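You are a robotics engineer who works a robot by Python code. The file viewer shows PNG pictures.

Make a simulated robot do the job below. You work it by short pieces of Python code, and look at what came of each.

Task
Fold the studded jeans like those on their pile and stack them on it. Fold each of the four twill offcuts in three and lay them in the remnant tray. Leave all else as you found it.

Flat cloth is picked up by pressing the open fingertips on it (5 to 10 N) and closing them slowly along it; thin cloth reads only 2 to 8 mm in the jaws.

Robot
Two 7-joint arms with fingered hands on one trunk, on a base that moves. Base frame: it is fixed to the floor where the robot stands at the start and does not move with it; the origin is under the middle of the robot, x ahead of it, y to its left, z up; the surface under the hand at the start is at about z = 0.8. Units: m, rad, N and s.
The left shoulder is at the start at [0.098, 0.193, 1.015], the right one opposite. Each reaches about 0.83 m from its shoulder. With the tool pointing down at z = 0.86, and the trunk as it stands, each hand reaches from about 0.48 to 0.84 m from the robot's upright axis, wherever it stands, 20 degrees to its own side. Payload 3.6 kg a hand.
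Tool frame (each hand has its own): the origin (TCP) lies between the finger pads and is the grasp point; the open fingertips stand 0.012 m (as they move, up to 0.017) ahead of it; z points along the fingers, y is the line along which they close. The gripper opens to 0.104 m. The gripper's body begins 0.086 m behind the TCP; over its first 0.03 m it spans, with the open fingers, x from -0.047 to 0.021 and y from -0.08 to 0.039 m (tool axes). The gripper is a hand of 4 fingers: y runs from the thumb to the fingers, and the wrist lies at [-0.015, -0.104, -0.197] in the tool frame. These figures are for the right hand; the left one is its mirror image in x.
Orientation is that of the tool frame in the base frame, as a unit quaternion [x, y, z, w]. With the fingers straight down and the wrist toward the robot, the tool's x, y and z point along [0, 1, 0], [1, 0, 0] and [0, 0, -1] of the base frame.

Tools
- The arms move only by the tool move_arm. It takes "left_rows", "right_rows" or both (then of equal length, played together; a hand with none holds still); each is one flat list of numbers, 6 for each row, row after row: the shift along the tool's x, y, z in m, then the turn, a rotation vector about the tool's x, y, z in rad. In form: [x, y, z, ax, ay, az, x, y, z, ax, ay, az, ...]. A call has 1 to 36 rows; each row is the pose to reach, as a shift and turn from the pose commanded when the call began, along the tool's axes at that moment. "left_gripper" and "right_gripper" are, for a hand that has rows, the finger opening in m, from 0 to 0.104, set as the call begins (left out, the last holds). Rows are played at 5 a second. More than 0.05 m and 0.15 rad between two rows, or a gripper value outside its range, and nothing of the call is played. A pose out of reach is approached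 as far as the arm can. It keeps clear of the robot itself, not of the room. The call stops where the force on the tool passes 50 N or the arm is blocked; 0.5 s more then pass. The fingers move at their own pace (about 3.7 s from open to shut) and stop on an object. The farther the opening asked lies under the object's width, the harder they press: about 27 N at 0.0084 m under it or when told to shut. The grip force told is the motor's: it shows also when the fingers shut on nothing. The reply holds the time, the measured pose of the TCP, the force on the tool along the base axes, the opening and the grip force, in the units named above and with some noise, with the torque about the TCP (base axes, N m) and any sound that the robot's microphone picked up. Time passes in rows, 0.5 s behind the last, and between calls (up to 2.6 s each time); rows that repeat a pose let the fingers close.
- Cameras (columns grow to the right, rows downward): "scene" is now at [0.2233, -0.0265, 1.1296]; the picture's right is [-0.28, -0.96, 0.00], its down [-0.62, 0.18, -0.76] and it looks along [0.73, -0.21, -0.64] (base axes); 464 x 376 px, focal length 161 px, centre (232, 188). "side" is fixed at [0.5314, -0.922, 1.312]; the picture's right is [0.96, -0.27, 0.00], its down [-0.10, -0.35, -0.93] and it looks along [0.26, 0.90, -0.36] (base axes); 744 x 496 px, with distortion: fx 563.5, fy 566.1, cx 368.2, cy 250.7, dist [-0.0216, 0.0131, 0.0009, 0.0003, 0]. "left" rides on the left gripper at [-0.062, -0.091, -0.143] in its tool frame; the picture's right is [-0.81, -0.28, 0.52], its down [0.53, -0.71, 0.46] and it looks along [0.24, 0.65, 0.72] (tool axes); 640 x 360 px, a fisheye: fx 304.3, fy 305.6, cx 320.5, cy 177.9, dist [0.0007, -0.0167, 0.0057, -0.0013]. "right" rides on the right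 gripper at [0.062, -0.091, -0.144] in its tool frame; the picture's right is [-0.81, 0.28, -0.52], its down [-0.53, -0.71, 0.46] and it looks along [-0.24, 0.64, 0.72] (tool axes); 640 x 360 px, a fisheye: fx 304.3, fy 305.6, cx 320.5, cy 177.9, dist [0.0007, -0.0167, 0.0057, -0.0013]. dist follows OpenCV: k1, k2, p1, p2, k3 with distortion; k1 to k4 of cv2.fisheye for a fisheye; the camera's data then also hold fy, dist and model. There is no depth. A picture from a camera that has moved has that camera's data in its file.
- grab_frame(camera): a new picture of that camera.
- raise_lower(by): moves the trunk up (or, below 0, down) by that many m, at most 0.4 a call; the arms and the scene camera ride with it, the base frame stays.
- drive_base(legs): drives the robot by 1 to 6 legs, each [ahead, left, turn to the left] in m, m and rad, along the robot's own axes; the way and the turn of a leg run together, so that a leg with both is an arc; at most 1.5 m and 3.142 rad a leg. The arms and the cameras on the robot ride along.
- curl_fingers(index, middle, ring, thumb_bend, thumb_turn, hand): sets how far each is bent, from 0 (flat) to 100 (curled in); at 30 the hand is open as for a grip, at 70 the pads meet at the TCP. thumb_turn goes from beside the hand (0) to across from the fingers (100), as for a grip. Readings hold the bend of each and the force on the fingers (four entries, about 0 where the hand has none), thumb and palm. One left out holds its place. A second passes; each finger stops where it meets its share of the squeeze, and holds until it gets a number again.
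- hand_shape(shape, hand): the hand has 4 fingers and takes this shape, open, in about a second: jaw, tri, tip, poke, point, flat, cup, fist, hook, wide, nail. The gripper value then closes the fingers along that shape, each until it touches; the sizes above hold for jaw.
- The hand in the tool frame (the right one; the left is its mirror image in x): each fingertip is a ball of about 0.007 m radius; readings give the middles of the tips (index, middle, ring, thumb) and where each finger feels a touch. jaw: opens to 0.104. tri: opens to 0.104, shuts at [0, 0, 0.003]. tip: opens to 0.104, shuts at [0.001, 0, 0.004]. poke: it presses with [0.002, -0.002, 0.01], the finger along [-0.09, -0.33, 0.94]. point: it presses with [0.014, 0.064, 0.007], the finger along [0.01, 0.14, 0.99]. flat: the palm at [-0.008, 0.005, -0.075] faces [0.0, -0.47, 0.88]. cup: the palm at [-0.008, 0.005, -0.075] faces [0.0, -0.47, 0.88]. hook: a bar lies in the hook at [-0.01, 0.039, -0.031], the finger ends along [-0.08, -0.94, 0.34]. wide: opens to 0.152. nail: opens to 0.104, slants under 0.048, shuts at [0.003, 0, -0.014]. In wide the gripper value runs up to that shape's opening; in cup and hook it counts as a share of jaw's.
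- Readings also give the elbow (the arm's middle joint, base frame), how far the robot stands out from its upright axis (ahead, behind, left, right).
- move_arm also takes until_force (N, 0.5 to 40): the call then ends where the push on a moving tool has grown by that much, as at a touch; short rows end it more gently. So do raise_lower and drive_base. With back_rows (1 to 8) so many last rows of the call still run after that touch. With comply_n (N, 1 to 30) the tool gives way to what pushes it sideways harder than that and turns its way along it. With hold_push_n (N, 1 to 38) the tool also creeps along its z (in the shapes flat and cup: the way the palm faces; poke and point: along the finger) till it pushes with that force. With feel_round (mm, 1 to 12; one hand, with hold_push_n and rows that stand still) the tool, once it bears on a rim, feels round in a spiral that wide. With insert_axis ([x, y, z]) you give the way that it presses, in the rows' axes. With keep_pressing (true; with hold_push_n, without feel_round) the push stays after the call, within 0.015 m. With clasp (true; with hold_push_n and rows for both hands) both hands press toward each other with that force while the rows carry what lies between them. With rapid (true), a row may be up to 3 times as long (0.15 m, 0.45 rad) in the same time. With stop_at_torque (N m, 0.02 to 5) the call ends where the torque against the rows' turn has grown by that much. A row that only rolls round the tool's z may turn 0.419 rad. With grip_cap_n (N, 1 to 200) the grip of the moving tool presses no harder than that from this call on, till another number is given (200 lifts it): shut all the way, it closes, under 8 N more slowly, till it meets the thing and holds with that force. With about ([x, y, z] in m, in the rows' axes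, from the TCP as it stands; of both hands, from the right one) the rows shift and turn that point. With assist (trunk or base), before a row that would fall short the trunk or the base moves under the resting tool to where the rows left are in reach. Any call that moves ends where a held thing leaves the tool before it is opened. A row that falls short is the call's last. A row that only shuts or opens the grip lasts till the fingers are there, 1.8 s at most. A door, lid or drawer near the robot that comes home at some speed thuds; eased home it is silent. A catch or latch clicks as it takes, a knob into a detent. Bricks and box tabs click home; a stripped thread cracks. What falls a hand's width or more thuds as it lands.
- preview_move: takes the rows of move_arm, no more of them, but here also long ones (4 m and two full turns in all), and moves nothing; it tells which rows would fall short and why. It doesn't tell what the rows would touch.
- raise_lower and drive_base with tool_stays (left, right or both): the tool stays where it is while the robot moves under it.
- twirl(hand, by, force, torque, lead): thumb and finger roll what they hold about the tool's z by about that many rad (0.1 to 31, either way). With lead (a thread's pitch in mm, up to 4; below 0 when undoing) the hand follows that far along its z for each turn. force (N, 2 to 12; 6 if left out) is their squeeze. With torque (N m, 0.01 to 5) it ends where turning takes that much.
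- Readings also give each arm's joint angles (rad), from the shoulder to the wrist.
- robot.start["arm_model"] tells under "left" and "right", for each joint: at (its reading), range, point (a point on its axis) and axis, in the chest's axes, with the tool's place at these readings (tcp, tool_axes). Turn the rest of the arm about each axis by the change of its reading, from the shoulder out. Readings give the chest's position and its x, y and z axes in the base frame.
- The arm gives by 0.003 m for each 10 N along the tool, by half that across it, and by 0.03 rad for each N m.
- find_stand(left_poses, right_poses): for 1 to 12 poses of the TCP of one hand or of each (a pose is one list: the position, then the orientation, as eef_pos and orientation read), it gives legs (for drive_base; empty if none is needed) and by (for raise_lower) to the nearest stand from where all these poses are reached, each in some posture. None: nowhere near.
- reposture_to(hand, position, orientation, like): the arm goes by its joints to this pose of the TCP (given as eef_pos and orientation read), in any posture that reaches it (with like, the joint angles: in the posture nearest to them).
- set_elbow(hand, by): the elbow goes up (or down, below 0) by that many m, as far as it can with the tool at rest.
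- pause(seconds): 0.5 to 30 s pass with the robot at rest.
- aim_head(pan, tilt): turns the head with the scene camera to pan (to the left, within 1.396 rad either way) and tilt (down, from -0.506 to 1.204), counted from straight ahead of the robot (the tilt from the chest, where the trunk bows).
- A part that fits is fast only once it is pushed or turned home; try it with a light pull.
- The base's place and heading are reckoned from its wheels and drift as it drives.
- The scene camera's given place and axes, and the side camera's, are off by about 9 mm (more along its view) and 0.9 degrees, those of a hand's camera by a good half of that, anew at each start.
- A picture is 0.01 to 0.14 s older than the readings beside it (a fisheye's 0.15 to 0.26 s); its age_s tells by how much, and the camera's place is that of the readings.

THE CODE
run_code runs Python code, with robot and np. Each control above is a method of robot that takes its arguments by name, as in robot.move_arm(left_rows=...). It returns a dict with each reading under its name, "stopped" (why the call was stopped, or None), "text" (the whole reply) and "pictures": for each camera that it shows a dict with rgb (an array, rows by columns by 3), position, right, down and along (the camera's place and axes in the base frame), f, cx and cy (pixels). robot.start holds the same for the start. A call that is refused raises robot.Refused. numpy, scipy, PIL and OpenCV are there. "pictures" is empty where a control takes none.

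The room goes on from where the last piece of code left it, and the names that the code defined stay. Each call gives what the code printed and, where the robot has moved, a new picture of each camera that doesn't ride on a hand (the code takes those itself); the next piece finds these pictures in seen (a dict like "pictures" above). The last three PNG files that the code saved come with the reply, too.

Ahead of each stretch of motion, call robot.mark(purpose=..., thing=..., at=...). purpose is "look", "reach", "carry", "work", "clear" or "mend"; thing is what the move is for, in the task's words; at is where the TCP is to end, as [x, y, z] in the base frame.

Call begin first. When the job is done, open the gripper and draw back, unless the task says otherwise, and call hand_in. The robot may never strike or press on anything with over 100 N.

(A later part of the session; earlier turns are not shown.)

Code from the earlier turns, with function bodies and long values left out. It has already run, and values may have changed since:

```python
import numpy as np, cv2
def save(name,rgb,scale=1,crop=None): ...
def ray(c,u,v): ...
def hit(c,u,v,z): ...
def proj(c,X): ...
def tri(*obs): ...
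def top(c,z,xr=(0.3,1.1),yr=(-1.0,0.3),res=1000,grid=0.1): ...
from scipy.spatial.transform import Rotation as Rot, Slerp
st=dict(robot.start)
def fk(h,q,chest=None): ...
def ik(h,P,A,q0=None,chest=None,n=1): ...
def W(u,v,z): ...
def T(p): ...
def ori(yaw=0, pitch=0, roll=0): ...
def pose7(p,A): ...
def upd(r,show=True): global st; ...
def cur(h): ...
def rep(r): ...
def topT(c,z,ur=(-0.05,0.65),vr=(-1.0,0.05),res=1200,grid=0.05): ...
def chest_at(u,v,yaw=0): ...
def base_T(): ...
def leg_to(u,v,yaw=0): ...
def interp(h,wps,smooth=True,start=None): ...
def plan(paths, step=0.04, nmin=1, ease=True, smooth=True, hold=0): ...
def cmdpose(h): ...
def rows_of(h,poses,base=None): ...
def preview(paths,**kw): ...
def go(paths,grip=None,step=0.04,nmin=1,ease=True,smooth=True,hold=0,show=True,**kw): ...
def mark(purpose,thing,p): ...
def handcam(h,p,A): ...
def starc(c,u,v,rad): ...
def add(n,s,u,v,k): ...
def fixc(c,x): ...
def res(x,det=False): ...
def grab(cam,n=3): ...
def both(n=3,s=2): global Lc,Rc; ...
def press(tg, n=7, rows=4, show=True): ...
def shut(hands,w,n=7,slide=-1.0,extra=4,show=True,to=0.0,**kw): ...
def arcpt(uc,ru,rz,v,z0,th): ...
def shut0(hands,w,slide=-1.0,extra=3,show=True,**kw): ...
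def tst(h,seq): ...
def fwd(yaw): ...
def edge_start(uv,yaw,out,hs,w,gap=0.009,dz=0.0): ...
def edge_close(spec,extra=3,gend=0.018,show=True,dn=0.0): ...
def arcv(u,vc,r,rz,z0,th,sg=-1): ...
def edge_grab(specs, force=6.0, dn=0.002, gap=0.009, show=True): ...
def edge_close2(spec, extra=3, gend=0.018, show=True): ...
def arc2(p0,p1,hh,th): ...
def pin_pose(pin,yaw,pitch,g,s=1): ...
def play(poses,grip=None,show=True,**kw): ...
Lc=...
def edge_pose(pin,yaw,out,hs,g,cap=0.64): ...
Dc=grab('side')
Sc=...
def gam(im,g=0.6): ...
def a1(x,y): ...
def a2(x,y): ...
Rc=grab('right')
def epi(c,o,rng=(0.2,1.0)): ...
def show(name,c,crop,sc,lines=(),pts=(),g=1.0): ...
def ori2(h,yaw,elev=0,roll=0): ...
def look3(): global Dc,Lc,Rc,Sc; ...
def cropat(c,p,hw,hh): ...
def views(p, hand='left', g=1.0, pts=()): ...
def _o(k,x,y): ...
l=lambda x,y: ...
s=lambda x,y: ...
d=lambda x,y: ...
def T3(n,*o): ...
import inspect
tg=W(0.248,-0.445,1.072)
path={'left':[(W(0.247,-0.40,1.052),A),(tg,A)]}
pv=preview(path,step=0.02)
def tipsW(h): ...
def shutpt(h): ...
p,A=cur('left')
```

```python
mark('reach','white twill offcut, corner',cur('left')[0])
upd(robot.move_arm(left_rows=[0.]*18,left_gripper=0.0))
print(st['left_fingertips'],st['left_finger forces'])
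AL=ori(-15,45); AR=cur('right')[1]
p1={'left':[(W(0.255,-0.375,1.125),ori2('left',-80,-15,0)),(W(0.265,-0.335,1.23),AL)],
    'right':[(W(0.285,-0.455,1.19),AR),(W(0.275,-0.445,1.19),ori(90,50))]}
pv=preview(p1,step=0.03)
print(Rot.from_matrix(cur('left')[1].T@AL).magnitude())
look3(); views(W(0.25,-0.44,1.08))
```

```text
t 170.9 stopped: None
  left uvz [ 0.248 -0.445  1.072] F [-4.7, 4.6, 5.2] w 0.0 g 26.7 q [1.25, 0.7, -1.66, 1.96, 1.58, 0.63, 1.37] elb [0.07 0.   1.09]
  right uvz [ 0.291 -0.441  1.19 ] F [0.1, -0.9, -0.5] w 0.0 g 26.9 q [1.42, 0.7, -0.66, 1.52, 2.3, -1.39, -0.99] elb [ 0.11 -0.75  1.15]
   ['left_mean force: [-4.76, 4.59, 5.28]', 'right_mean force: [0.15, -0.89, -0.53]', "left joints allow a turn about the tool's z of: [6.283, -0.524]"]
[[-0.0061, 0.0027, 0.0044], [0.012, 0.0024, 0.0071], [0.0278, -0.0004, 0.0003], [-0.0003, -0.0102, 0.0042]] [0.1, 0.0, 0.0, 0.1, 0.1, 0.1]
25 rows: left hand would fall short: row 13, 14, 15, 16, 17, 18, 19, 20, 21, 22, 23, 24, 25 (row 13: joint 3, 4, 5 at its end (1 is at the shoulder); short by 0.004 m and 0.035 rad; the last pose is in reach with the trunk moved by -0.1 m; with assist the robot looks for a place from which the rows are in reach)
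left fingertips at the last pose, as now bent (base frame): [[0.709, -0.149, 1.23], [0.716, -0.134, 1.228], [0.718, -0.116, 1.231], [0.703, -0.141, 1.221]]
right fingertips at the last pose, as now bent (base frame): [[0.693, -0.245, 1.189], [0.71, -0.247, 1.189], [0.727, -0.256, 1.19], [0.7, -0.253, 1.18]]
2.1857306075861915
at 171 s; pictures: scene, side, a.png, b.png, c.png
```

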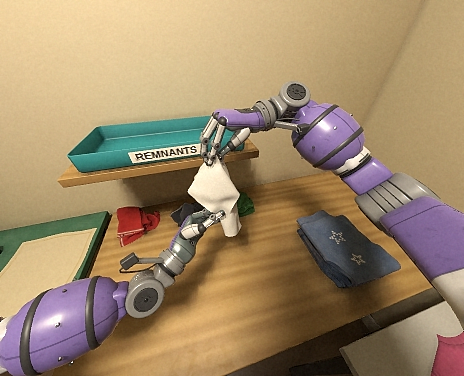

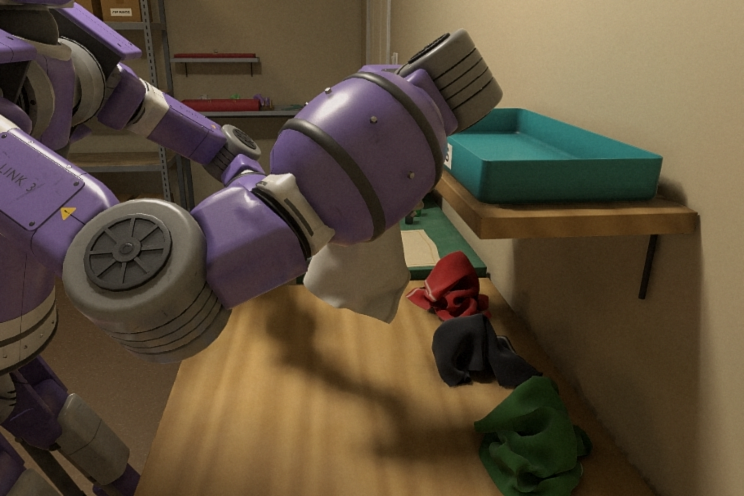

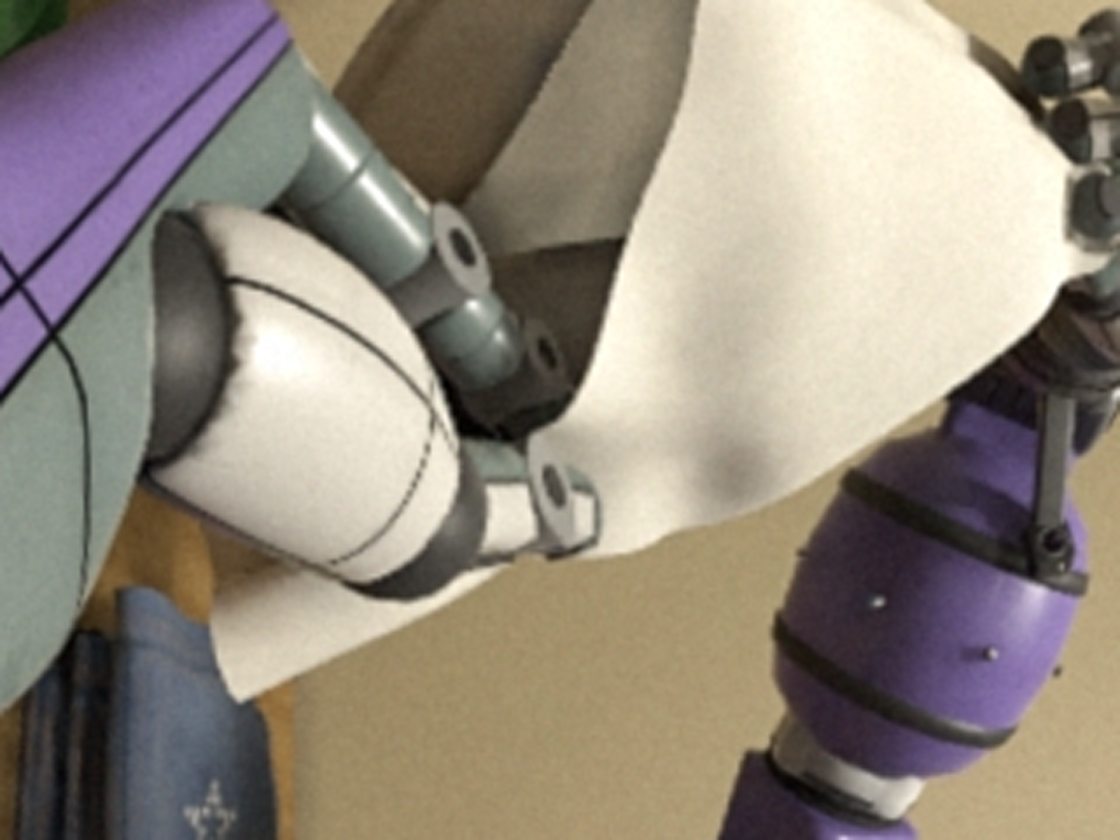

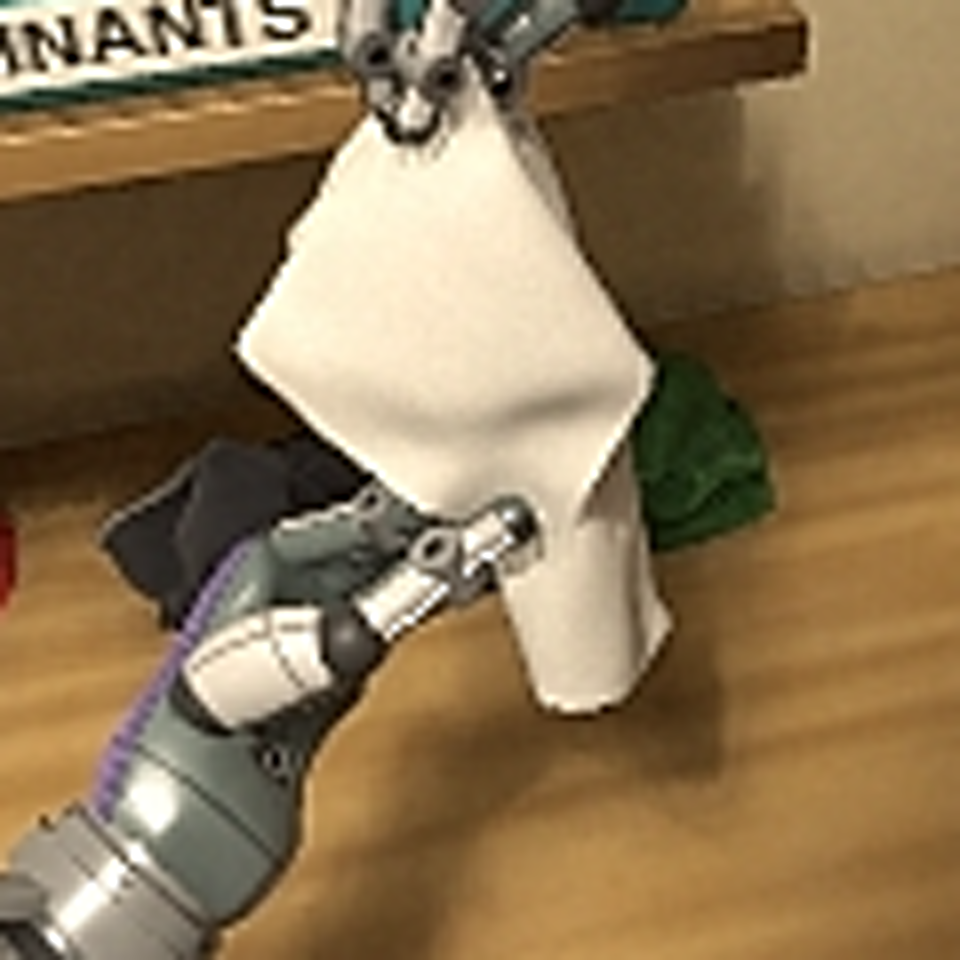

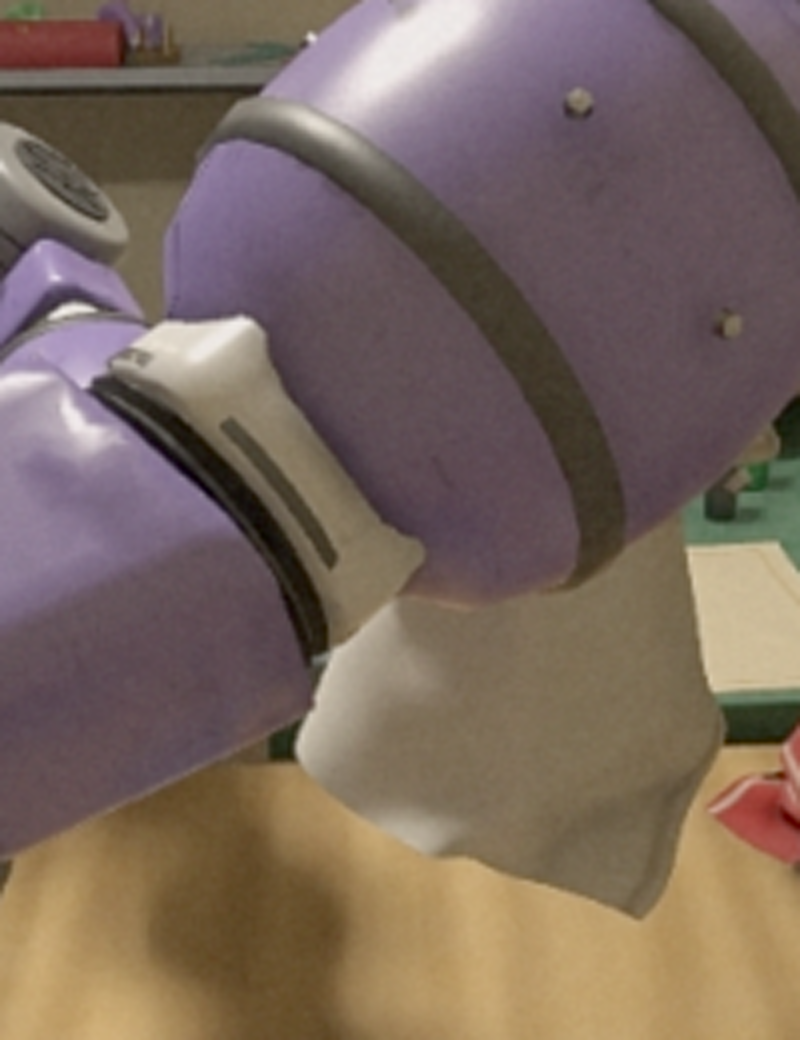

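```python
am=robot.start['arm_model']
for h in ['left','right']:
    print(h,[np.round(j['range'],2).tolist() for j in (am[h]['joints'] if 'joints' in am[h] else am[h])])
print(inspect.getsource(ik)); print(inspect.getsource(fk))
def pv_(path,**kw):
    pl=plan(path,**kw); n=len(next(iter(pl.values()))); idx=sorted(set(np.linspace(0,n-1,min(n,36)).round().astype(int)))
    r=robot.preview_move(**{h+'_rows':rows_of(h,[p[i] for i in idx]) for h,p in pl.items()})
    t=[x for x in r['text'].split('\n') if 'fingertips' not in x]; return n,' | '.join(t)
for name,path in {
 'a':[(W(0.27,-0.375,1.125),ori2('left',-70,-15,0)),(W(0.30,-0.335,1.23),ori(-15,45))],
 'b':[(W(0.255,-0.375,1.125),ori2('left',-80,-15,-30)),(W(0.28,-0.335,1.23),ori(-15,45))],
 'c':[(W(0.28,-0.335,1.23),ori(-15,45))],
 'd':[(W(0.28,-0.335,1.23),ori(-30,45,-20))],
 'e':[(W(0.28,-0.335,1.23),ori(0,30,-30))],
 'f':[(W(0.28,-0.335,1.23),ori2('left',-70,-50,0))],
 'g':[(W(0.32,-0.335,1.23),ori(0,45,0))],
 }.items():
    print(name,pv_({'left':path},step=0.03))
```

```text
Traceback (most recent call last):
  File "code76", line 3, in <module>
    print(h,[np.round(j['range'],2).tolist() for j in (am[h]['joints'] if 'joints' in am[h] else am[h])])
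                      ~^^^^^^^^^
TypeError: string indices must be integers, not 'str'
at 171 s; pictures: none, as the robot has not moved
```

```python
print({k:(np.round(v,3).tolist()) for k,v in am['left'].items()})
print(np.round(am['right']['range'],2).tolist())
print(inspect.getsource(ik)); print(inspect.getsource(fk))
def pv_(path,**kw):
    pl=plan(path,**kw); n=len(next(iter(pl.values()))); idx=sorted(set(np.linspace(0,n-1,min(n,36)).round().astype(int)))
    r=robot.preview_move(**{h+'_rows':rows_of(h,[p[i] for i in idx]) for h,p in pl.items()})
    t=[x for x in r['text'].split('\n') if 'fingertips' not in x]; return n,' | '.join(t)
for name,path in {
 'a':[(W(0.27,-0.375,1.125),ori2('left',-70,-15,0)),(W(0.30,-0.335,1.23),ori(-15,45))],
 'b':[(W(0.255,-0.375,1.125),ori2('left',-80,-15,-30)),(W(0.28,-0.335,1.23),ori(-15,45))],
 'c':[(W(0.28,-0.335,1.23),ori(-15,45))],
 'd':[(W(0.28,-0.335,1.23),ori(-30,45,-20))],
 'e':[(W(0.28,-0.335,1.23),ori(0,30,-30))],
 'f':[(W(0.28,-0.335,1.23),ori2('left',-70,-50,0))],
 'g':[(W(0.32,-0.335,1.23),ori(0,45,0))],
 }.items():
    print(name,pv_({'left':path},step=0.03))
```

```text
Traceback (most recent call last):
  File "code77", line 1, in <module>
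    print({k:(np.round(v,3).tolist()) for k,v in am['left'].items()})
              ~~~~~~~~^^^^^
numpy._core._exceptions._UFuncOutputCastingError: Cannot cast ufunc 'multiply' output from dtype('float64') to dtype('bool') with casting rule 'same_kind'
at 171 s; pictures: none, as the robot has not moved
```

```python
print(am['left'])
print(am['right']['range'])
def pv_(path,**kw):
    pl=plan(path,**kw); n=len(next(iter(pl.values()))); idx=sorted(set(np.linspace(0,n-1,min(n,36)).round().astype(int)))
    r=robot.preview_move(**{h+'_rows':rows_of(h,[p[i] for i in idx]) for h,p in pl.items()})
    t=[x for x in r['text'].split('\n') if 'fingertips' not in x]; return n,' | '.join(t)
for name,path in {
 'a':[(W(0.27,-0.375,1.125),ori2('left',-70,-15,0)),(W(0.30,-0.335,1.23),ori(-15,45))],
 'b':[(W(0.255,-0.375,1.125),ori2('left',-80,-15,-30)),(W(0.28,-0.335,1.23),ori(-15,45))],
 'c':[(W(0.28,-0.335,1.23),ori(-15,45))],
 'd':[(W(0.28,-0.335,1.23),ori(-30,45,-20))],
 'e':[(W(0.28,-0.335,1.23),ori(0,30,-30))],
 'f':[(W(0.28,-0.335,1.23),ori2('left',-70,-50,0))],
 'g':[(W(0.32,-0.335,1.23),ori(0,45,0))],
 }.items():
    print(name,pv_({'left':path},step=0.03))
```

```text
{'at': [2.03296, 0.60528, -0.78994, 2.02929, 1.02486, -2.00975, 1.02817], 'range': [[-1.15192, 2.96706], [-0.40143, 2.56563], [-2.56563, 2.56563], [0.03491, 2.51327], [-2.86234, 2.86234], [-2.00713, 2.00713], [-3.00197, 3.00197]], 'point': [[0.02, 0.1246, 0.0], [0.02, 0.1926, 0.0], [0.0889, 0.2459, 0.0343], [0.2511, 0.3531, 0.138], [0.2449, 0.289, 0.2101], [0.1895, 0.1371, 0.3206], [0.2424, 0.1371, 0.3057]], 'axis': [[0.0, -1.0, 0.0], [-0.4458, 0.0, 0.8951], [-0.7361, -0.569, -0.3666], [0.6752, -0.5789, -0.4572], [0.2828, 0.7756, -0.5643], [-0.2318, -0.5156, -0.8249], [-0.9627, 0.0, 0.2705]], 'slides': [False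, False, False, False, False, False, False], 'tcp': [0.3921, 0.1221, 0.227], 'tool_axes': [[0.0002, 1.0, 0.0008], [0.7954, -0.0007, 0.6061], [0.6061, 0.0005, -0.7954]]}
[[-1.15192, 2.96706], [-0.40143, 2.56563], [-2.56563, 2.56563], [0.03491, 2.51327], [-2.86234, 2.86234], [-2.00713, 2.00713], [-3.00197, 3.00197]]
a (25, 'left hand would fall short: row 16, 17, 18, 19, 20 (row 16: joint 4 at its end (1 is at the shoulder); short by 0.008 m and 0.087 rad; another posture of the arm reaches the last pose; with assist the robot looks for a place from which the rows are in reach)')
b (29, 'left hand would fall short: row 19, 20, 21, 22, 23, 24, 25, 26, 27, 28, 29 (row 19: joint 4 at its end (1 is at the shoulder); short by 0.003 m and 0.052 rad; the last pose is in reach with the trunk moved by 0.05 m; with assist the robot looks for a place from which the rows are in reach)')
c (25, 'left hand would fall short: row 17, 18, 19, 20, 21, 22, 23, 24, 25 (row 17: joint 4 at its end (1 is at the shoulder); short by 0.004 m and 0.052 rad; the last pose is in reach with the trunk moved by 0.05 m; with assist the robot looks for a place from which the rows are in reach)')
d (21, 'every row is in reach')
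e (19, 'every row is in reach')
f (16, 'every row is in reach')
g (25, 'every row is in reach')
at 174 s; pictures: scene, side
```

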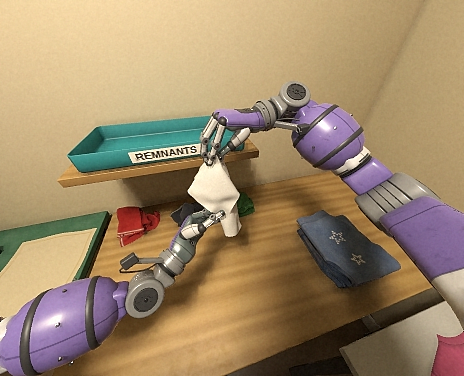

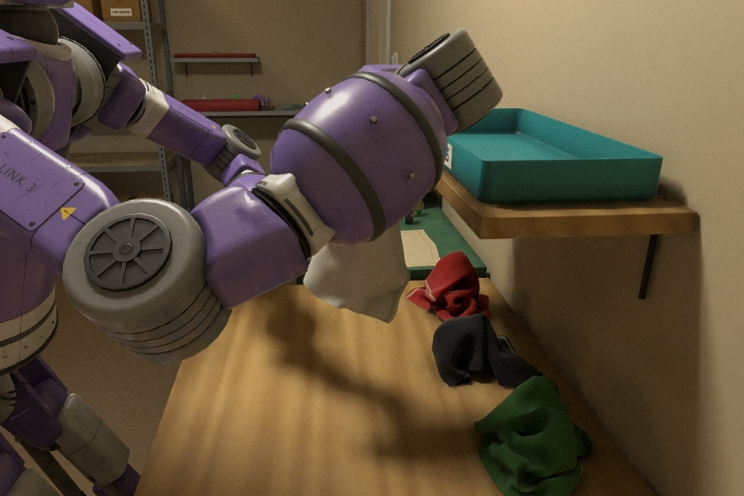

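```python
AL=ori(0,30,-30); A0_=cur('left')[1]
Am=Slerp([0,1],Rot.from_matrix([A0_,AL]))(0.45).as_matrix()
p1={'left':[(W(0.262,-0.385,1.135),Am),(W(0.28,-0.35,1.235),AL)],
    'right':[(W(0.287,-0.458,1.19),ori(97,45)),(W(0.28,-0.465,1.185),ori(92,52))]}
n,t=pv_(p1,step=0.03); print(t)
if 'every row' in t:
    mark('work','white twill offcut',p1['left'][-1][0])
    go(p1,step=0.03)
    Rp,RA=cur('right')
    p2={'left':[(W(0.28,-0.348,1.24),AL),(W(0.28,-0.345,1.265),AL),(W(0.28,-0.34,1.285),AL)],
        'right':[(W(0.28,-0.47,1.183),ori(92,53)),(W(0.275,-0.525,1.165),ori(88,62)),(W(0.26,-0.52,1.07),ori2('right',80,0,0))]}
    print(pv_(p2,step=0.03))
    look3(); views(W(0.28,-0.40,1.18))
```

```text
every row is in reach
t 182.0 stopped: None
  left uvz [ 0.28  -0.352  1.233] F [-2.3, -4.0, -4.2] w 0.0 g 27.0 q [1.38, 0.55, -0.65, 2.47, 0.57, -1.61, 1.27] elb [ 0.12 -0.03  1.13]
  right uvz [ 0.28  -0.463  1.186] F [1.2, 5.2, 3.8] w 0.0 g 27.2 q [1.15, 0.81, -0.49, 1.68, 2.41, -1.19, -1.06] elb [ 0.06 -0.78  1.11]
   ["left joints allow a turn about the tool's z of: [4.363, -1.396]", "right joints allow a turn about the tool's z of: [4.189, -2.094]"]
  err left [-0.0002 -0.0021 -0.0018] 0.01
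  err right [-0.0003  0.002   0.0013] 0.004
(22, 'every row is in reach')
at 182 s; pictures: scene, side, a.png, b.png, c.png
```

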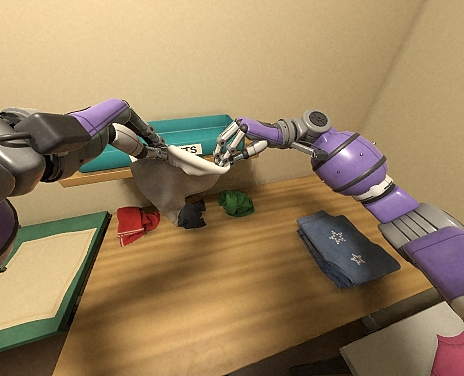

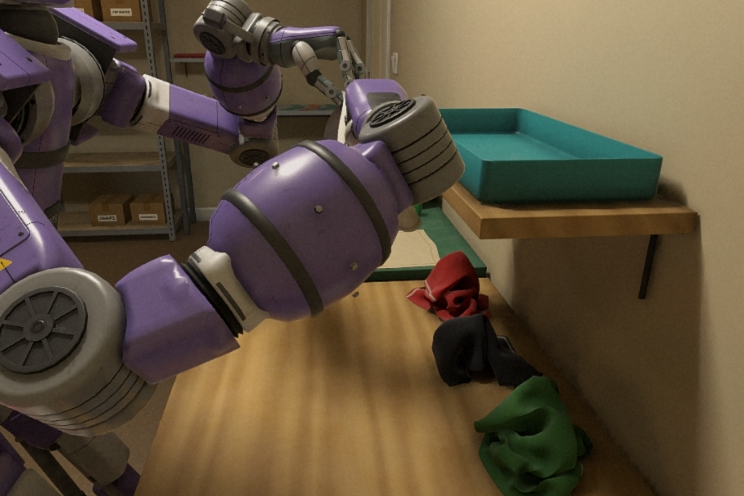

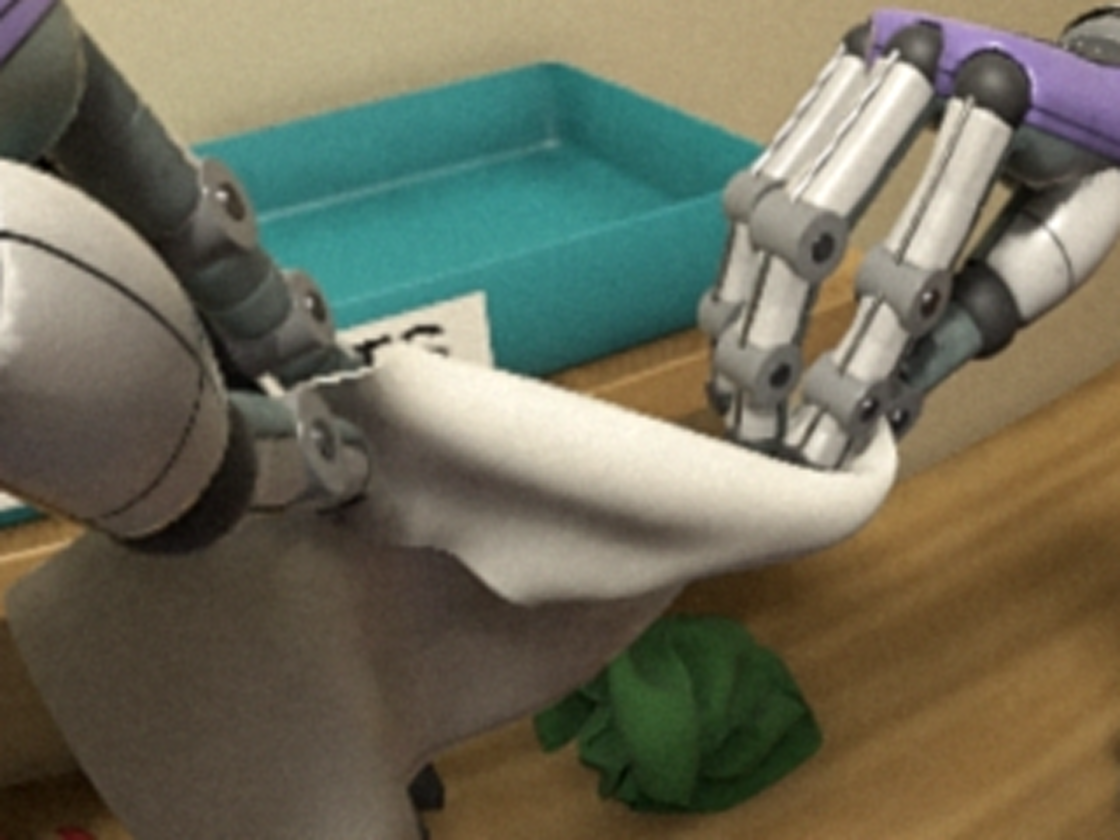

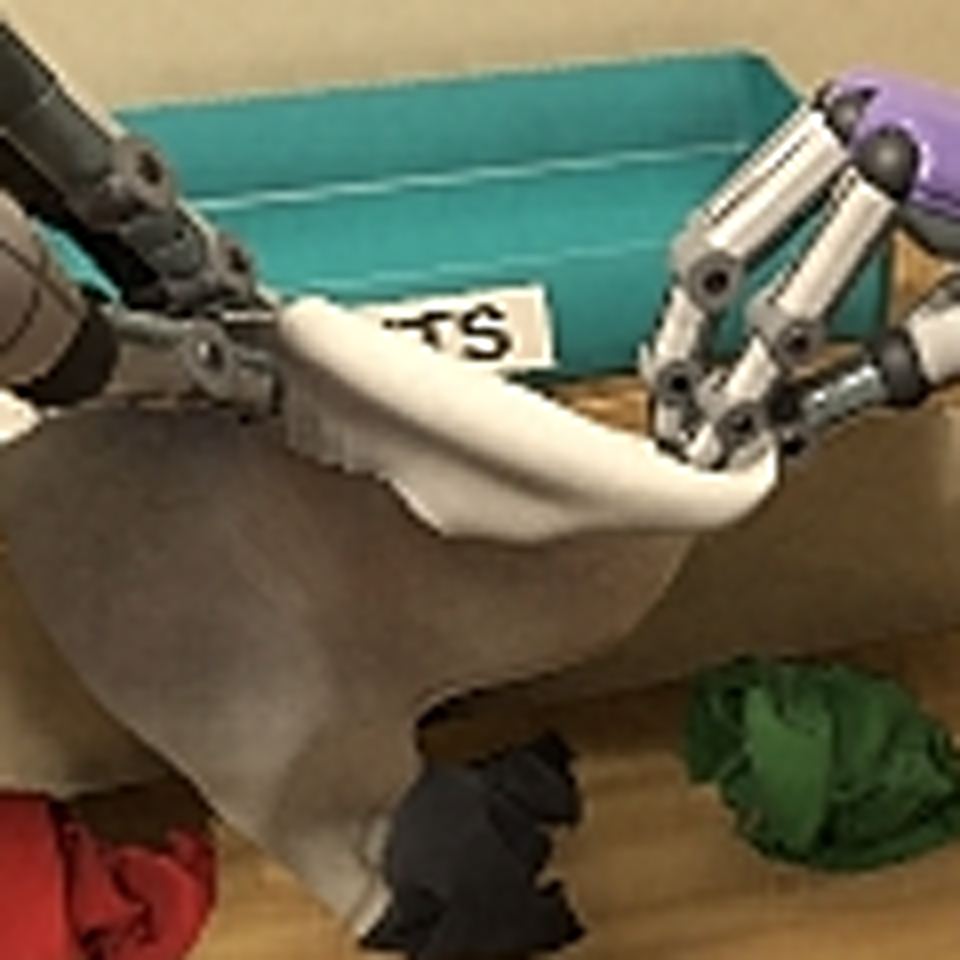

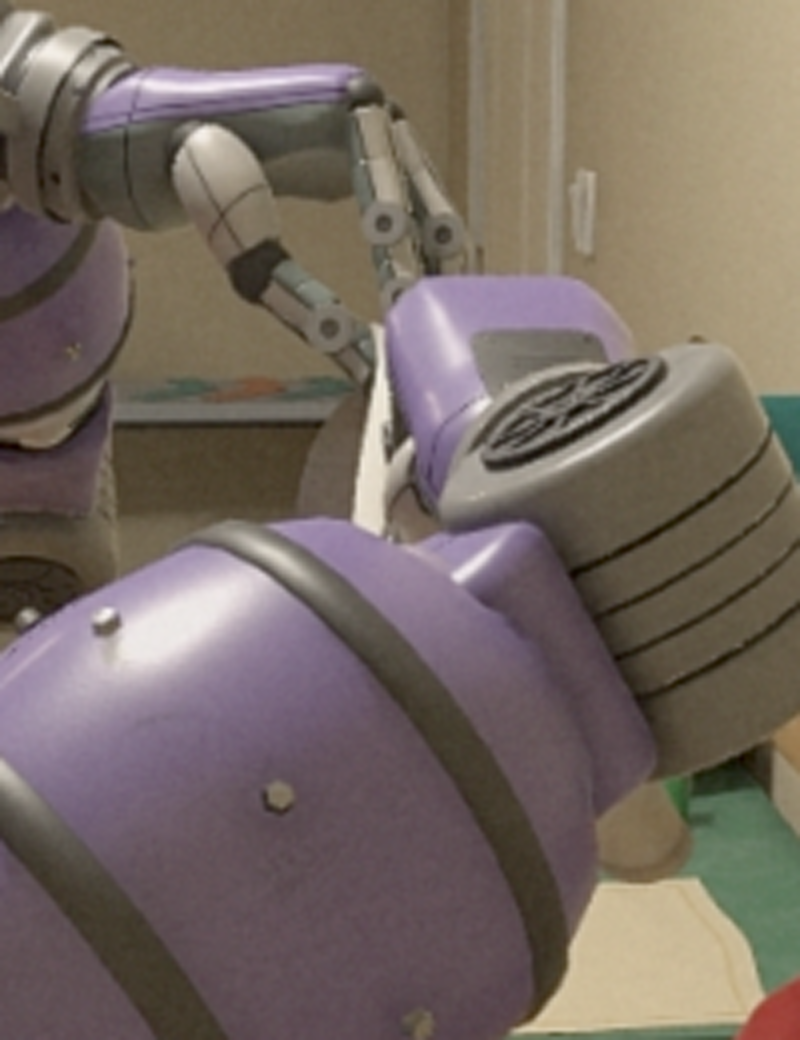

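```python
mark('clear','white twill offcut',p2['right'][-1][0])
upd(robot.move_arm(right_rows=[0.]*12,right_gripper=0.034))
go(p2,step=0.03)
```

```text
t 184.1 stopped: None
  left uvz [ 0.28  -0.35   1.235] F [-1.7, 2.2, 0.4] w 0.0 g 27.4 q [1.38, 0.55, -0.64, 2.47, 0.57, -1.61, 1.27] elb [ 0.12 -0.03  1.13]
  right uvz [ 0.28  -0.463  1.186] F [0.4, -1.3, -0.4] w 0.0358 g 0.0 q [1.15, 0.8, -0.49, 1.68, 2.41, -1.19, -1.06] elb [ 0.06 -0.78  1.11]
   ['left_mean force: [-1.8, 0.7, -0.76]', 'right_mean force: [0.56, 0.33, 0.66]', "right joints allow a turn about the tool's z of: [4.189, -2.094]"]
t 189.0 stopped: None
  left uvz [ 0.279 -0.341  1.285] F [-1.6, 2.4, 0.2] w 0.0 g 26.9 q [1.52, 0.52, -0.55, 2.4, 0.72, -1.69, 1.26] elb [ 0.14 -0.03  1.16]
  right uvz [ 0.26  -0.522  1.068] F [1.0, -1.5, -1.1] w 0.0355 g 0.0 q [0.11, 0.99, -0.12, 2.13, 2.44, -0.22, 0.02] elb [-0.14 -0.82  1.07]
   ["left joints allow a turn about the tool's z of: [4.189, -1.571]", "right joints allow a turn about the tool's z of: [0.349, -3.316]"]
  err left [-0.0007 -0.0009 -0.0003] 0.003
  err right [-0.0003 -0.0018 -0.0016] 0.006
at 189 s; pictures: scene, side
```

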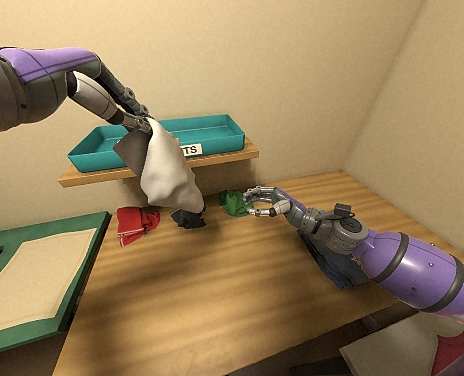

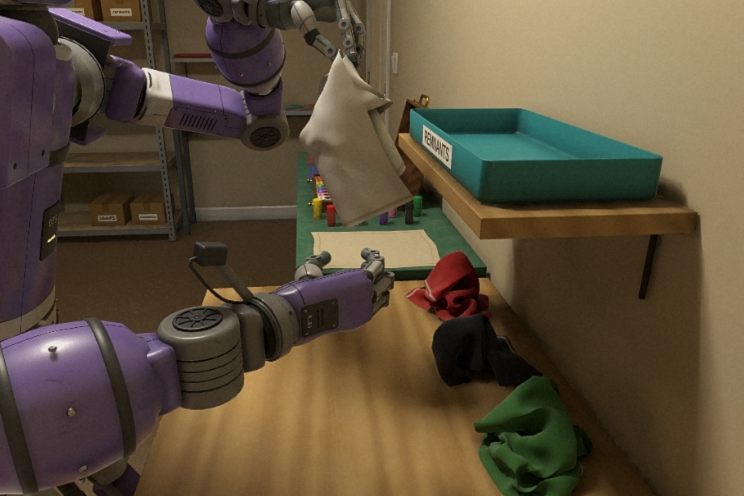

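```python
look3(); views(W(0.28,-0.35,1.08),hand='right')
save('d.png',Lc['rgb'],2)
```

```text
at 189 s; pictures: b.png, c.png, d.png
```

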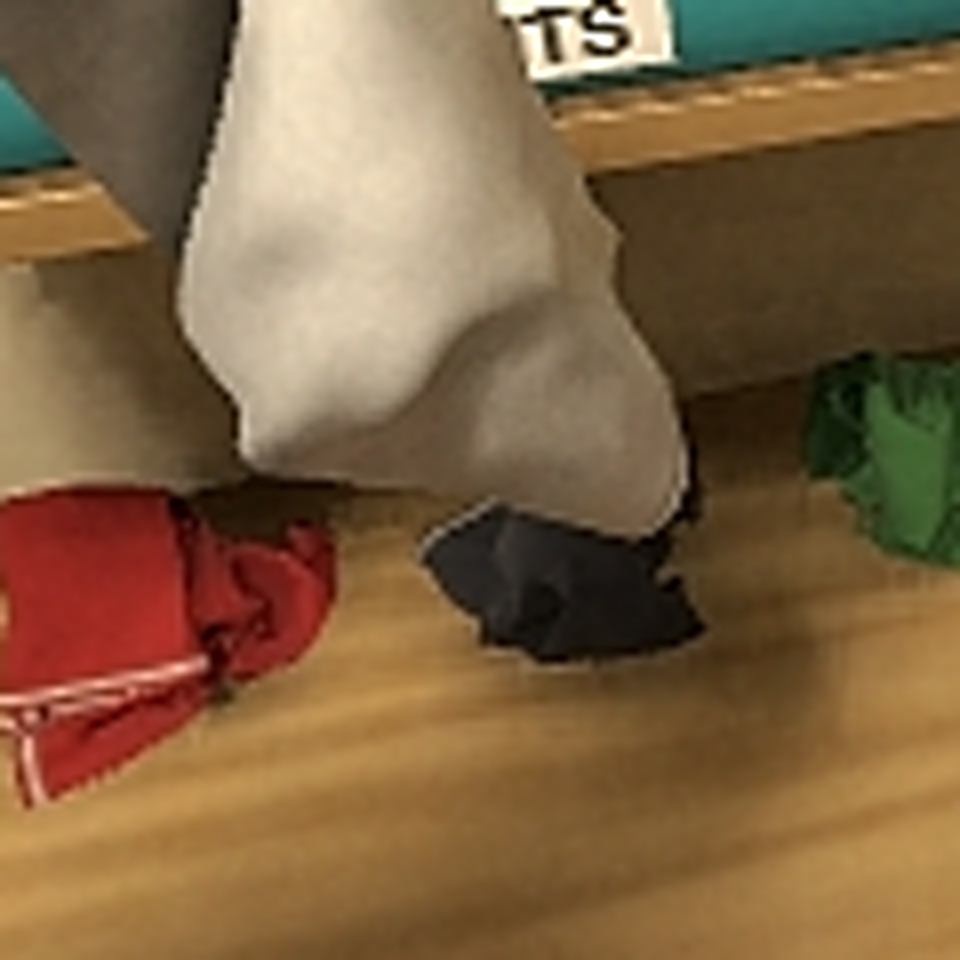

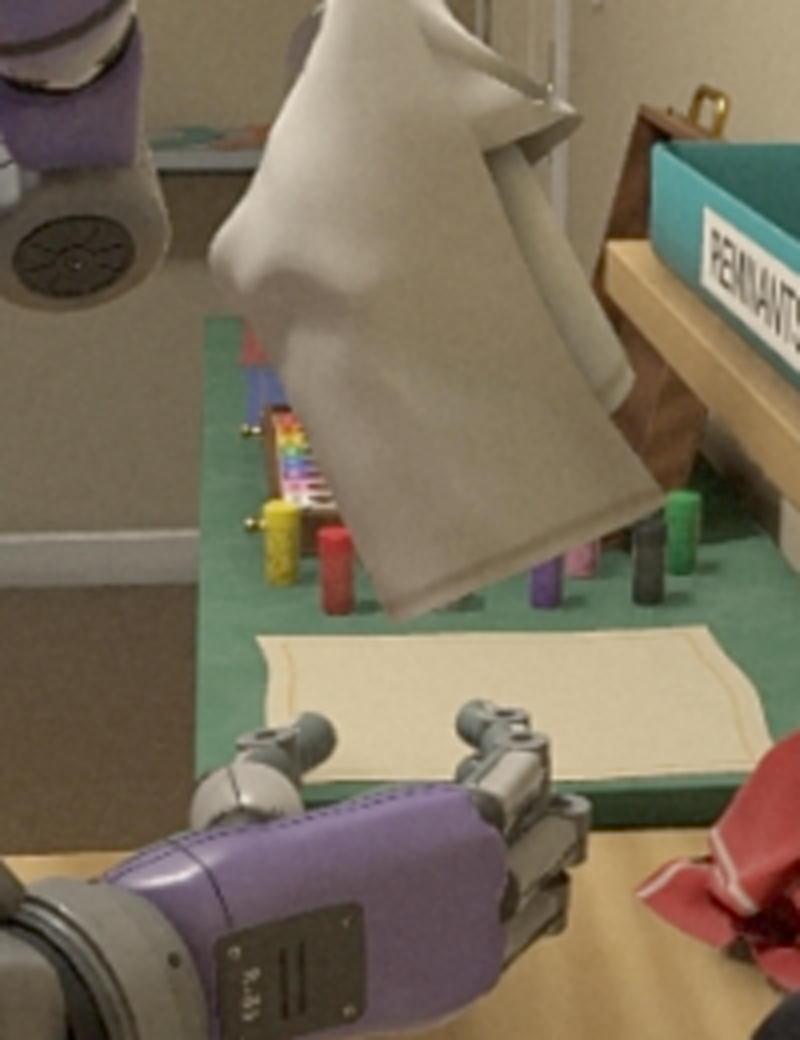

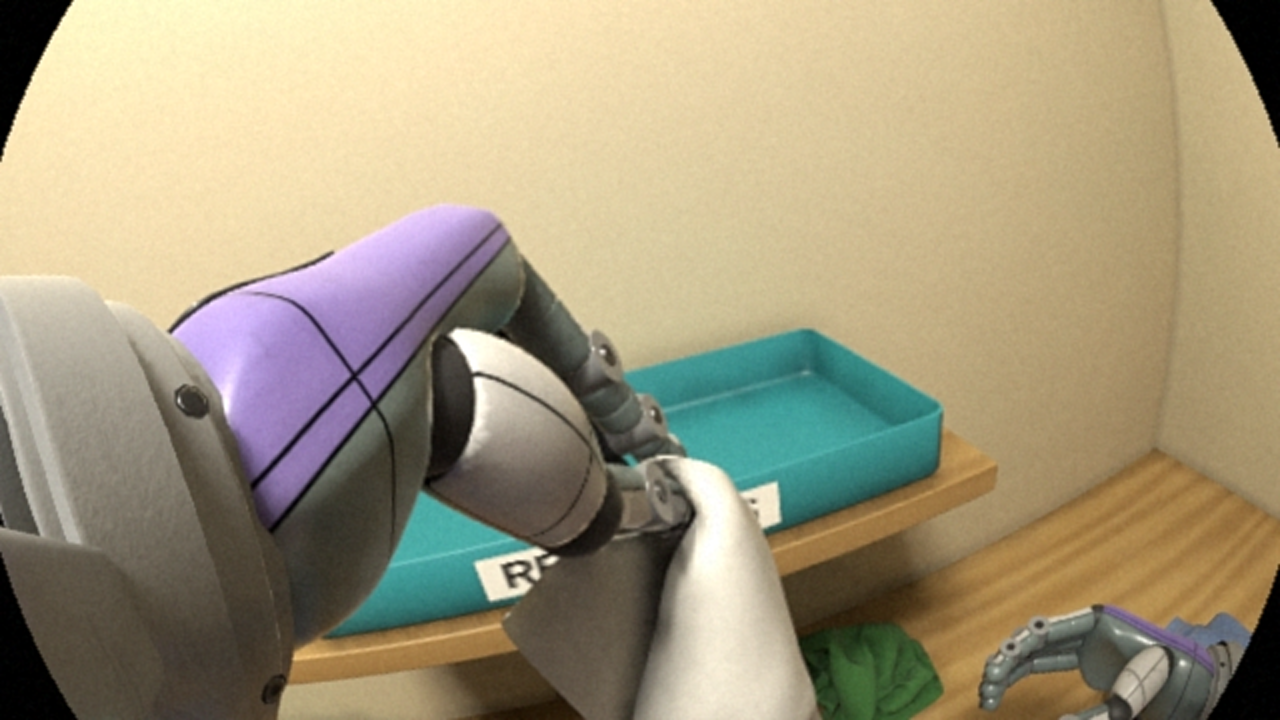

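```python
look3()
save('a.png',gam(Rc['rgb'],0.9),2)
show('b.png',Dc,(270,0,450,240),5,g=0.7)
show('c.png',Sc,(90,80,230,230),7)
print(st['left_fingertips'],st['left_finger forces'])
print({k:v for k,v in st.items() if 'touch' in k})
```

```text
[[-0.0059, 0.0028, 0.0044], [0.0113, 0.0023, 0.0048], [0.0278, -0.0004, 0.0003], [-0.0003, -0.0102, 0.0042]] [0.0, 0.0, 0.0, 0.1, 0.1, 0.1]
{'right_touch': [[0.0095, 0.0406, 0.0108], None, None, None]}
at 189 s; pictures: a.png, b.png, c.png
```

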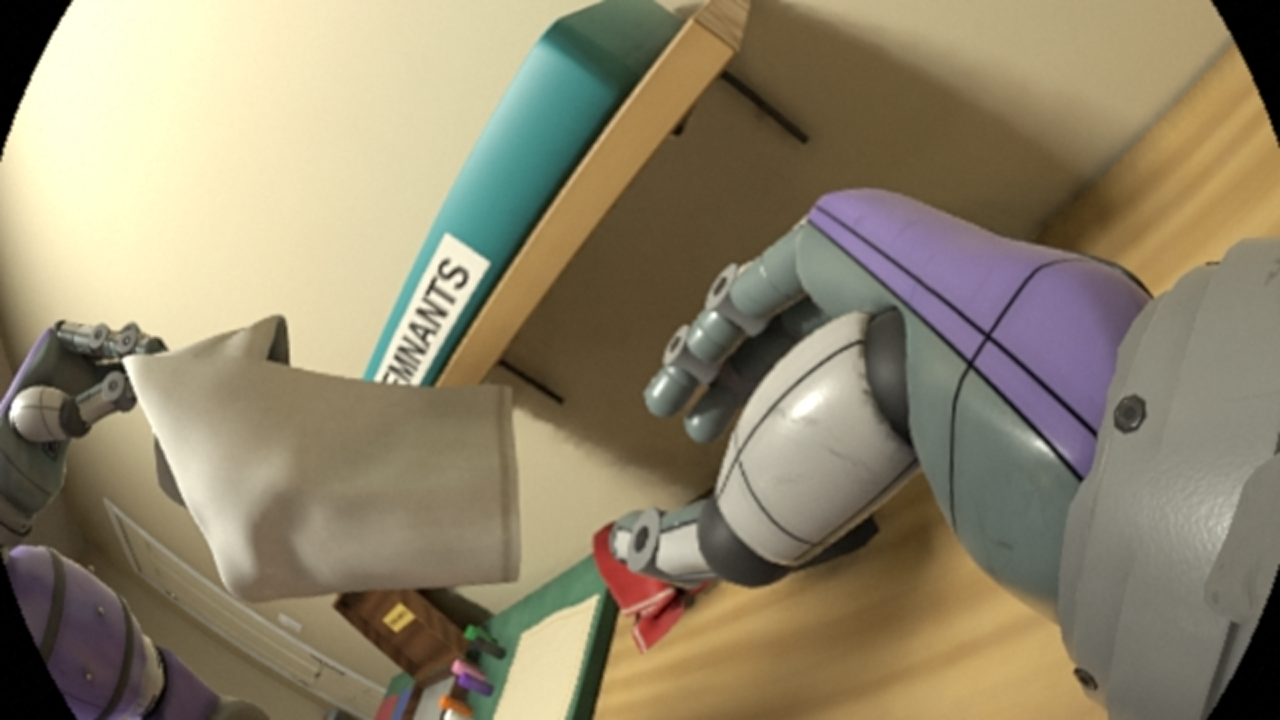

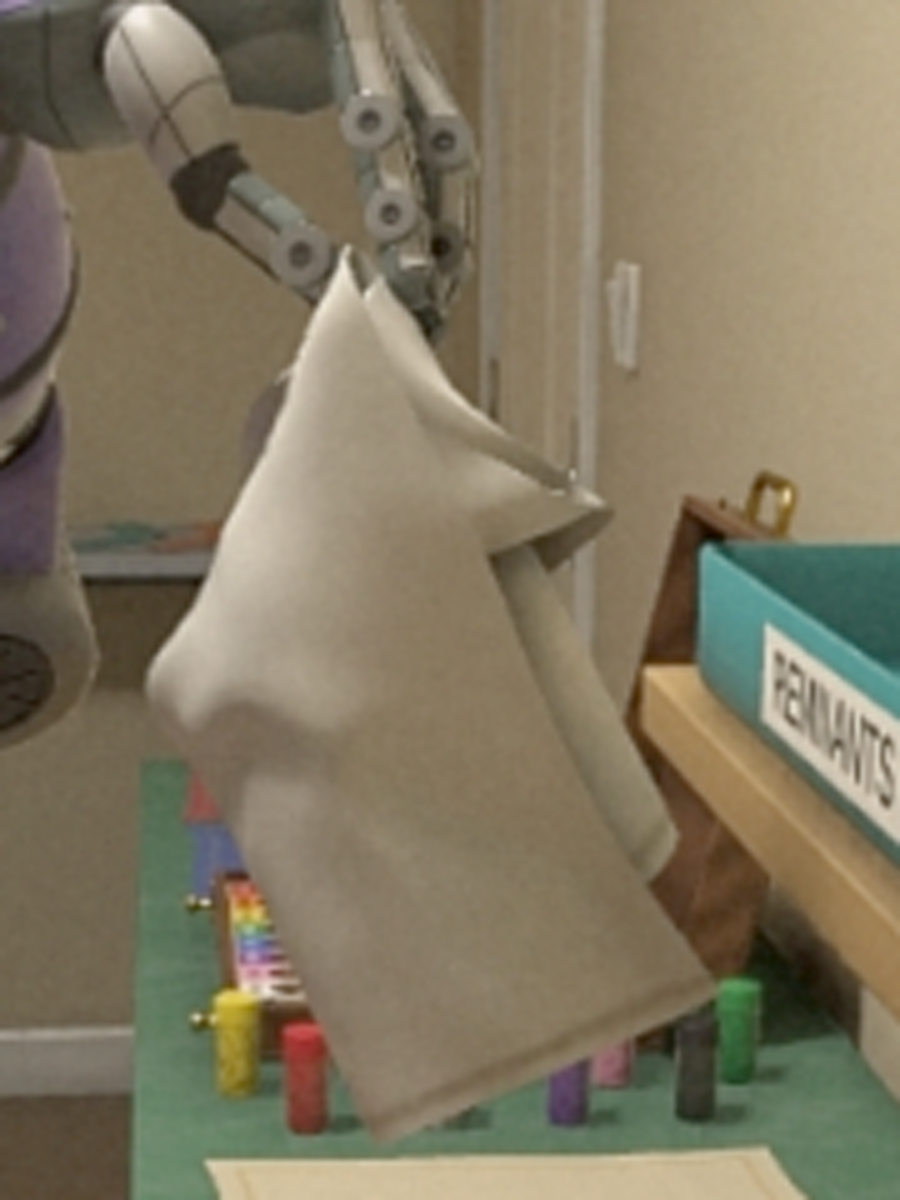

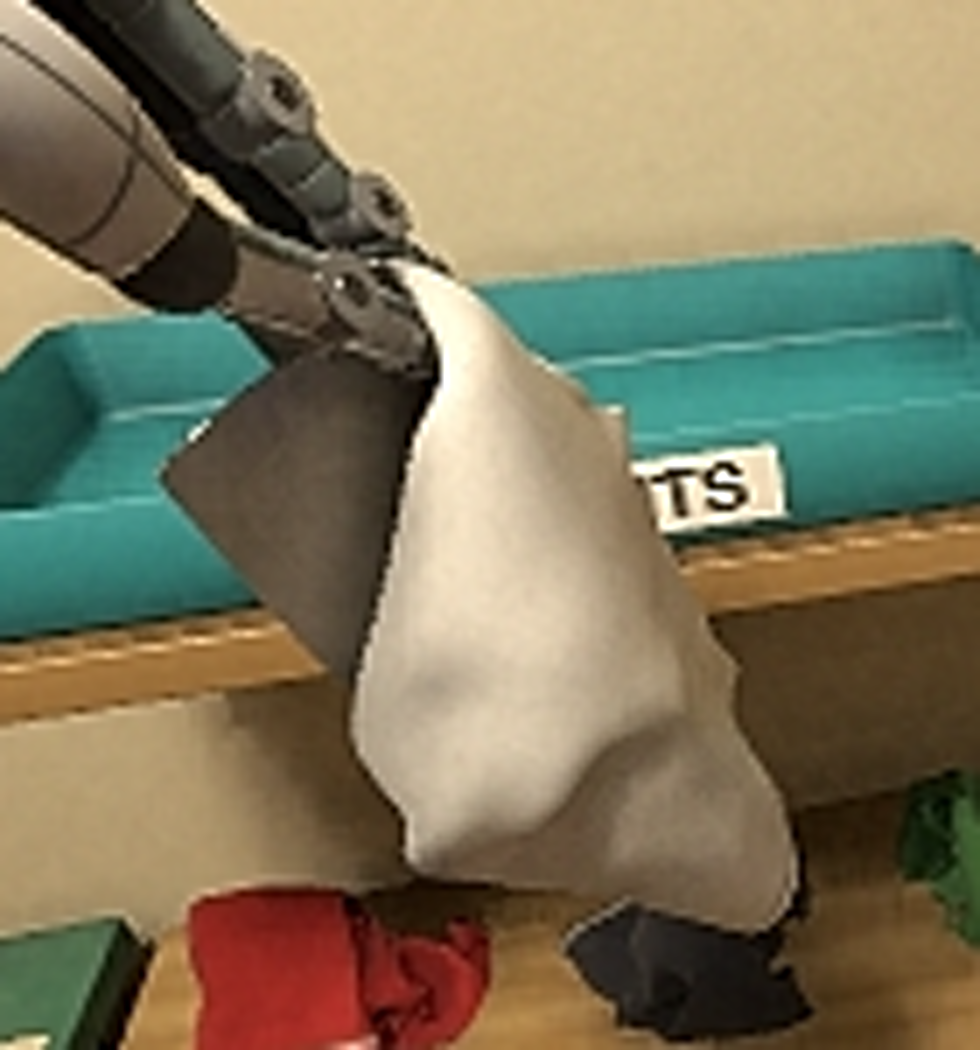

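```python
def ob(c,crop,sc): return lambda x,y:(c,crop[0]+(x+0.5)/sc-0.5,crop[1]+(y+0.5)/sc-0.5)
ra=ob(Rc,(0,0),2); db=ob(Dc,(270,0),5); sc_=ob(Sc,(90,80),7)
C4=T3('C4',ra(511,387),db(717,988)); Fd=T3('fold',ra(517,581),db(383,1140)); E1=T3('edge',ra(268,362),db(490,555)); E2=T3('loop',ra(280,317),db(610,512))
Bm=T3('bump',ra(235,595),db(150,685))
n_=np.cross(T(Fd)-T(C4),T(E1)-T(C4)); print('normal',(n_/np.linalg.norm(n_)).round(2))
print('short edge',np.linalg.norm(C4-E1)+np.linalg.norm(E1-E2)+np.linalg.norm(E2-shutpt('left')))
for yaw,pit,rol in [(-70,30,-30),(-60,40,-20),(-80,30,-10)]:
    print(yaw,pit,rol,pv_({'left':[(W(0.27,-0.33,1.285),ori(yaw,pit,rol))]},step=0.03))
```

```text
C4 [ 0.365 -0.402  1.104] [0.0024, 0.0024]
fold [ 0.276 -0.382  1.057] [0.0022, 0.0022]
edge [ 0.304 -0.386  1.217] [0.0024, 0.0024]
loop [ 0.334 -0.383  1.229] [0.0045, 0.0045]
bump [ 0.213 -0.327  1.175] [0.0031, 0.0031]
normal [ 0.22  0.98 -0.01]
short edge 0.24807978956488935
-70 30 -30 (14, 'every row is in reach')
-60 40 -20 (11, 'every row is in reach')
-80 30 -10 (14, 'every row is in reach')
at 189 s; pictures: scene, side
```

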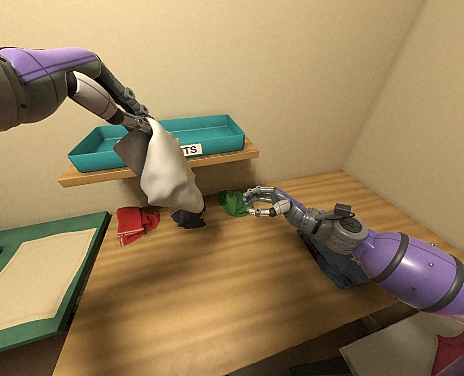

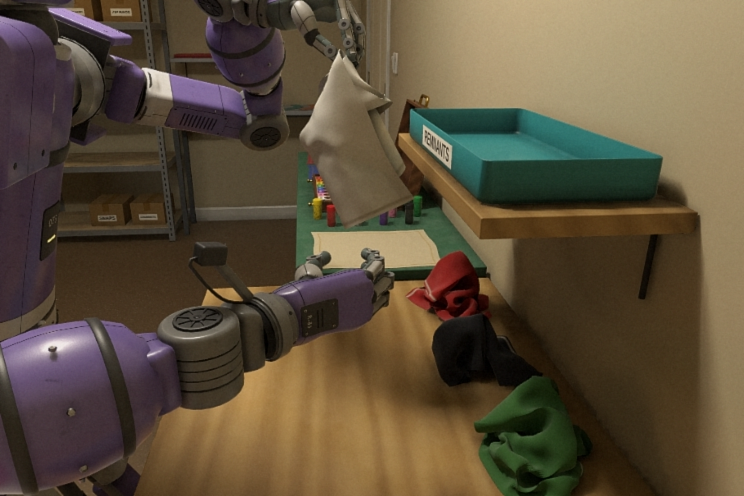

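```python
AR=ori2('right',84,-15,0)
path={'left':[(W(0.29,-0.33,1.285),ori(-70,30,-30))],'right':[(W(0.255,-0.505,1.128),AR)]}
n,t=pv_(path,step=0.03); print(t)
if 'every row' in t:
    mark('reach','white twill offcut, second corner',W(0.26,-0.41,1.11))
    go(path,step=0.03)
```

```text
every row is in reach
t 192.3 stopped: None
  left uvz [ 0.29  -0.33   1.286] F [-0.9, 0.9, 1.0] w 0.0 g 27.0 q [1.52, 0.4, -0.34, 1.47, 1.92, -1.6, -0.16] elb [ 0.15 -0.07  1.16]
  right uvz [ 0.255 -0.506  1.128] F [0.5, -1.3, -0.9] w 0.0355 g 0.0 q [1.46, 1.52, -1.43, 2.31, 2.37, 0.02, 0.38] elb [-0.08 -0.87  1.23]
   ["left joints allow a turn about the tool's z of: [1.047, -2.967]", "right joints allow a turn about the tool's z of: [0.0, 0.0]"]
  err left [-0.0002  0.0004  0.0005] 0.009
  err right [ 0.     -0.0008  0.    ] 0.004
at 192 s; pictures: scene, side
```

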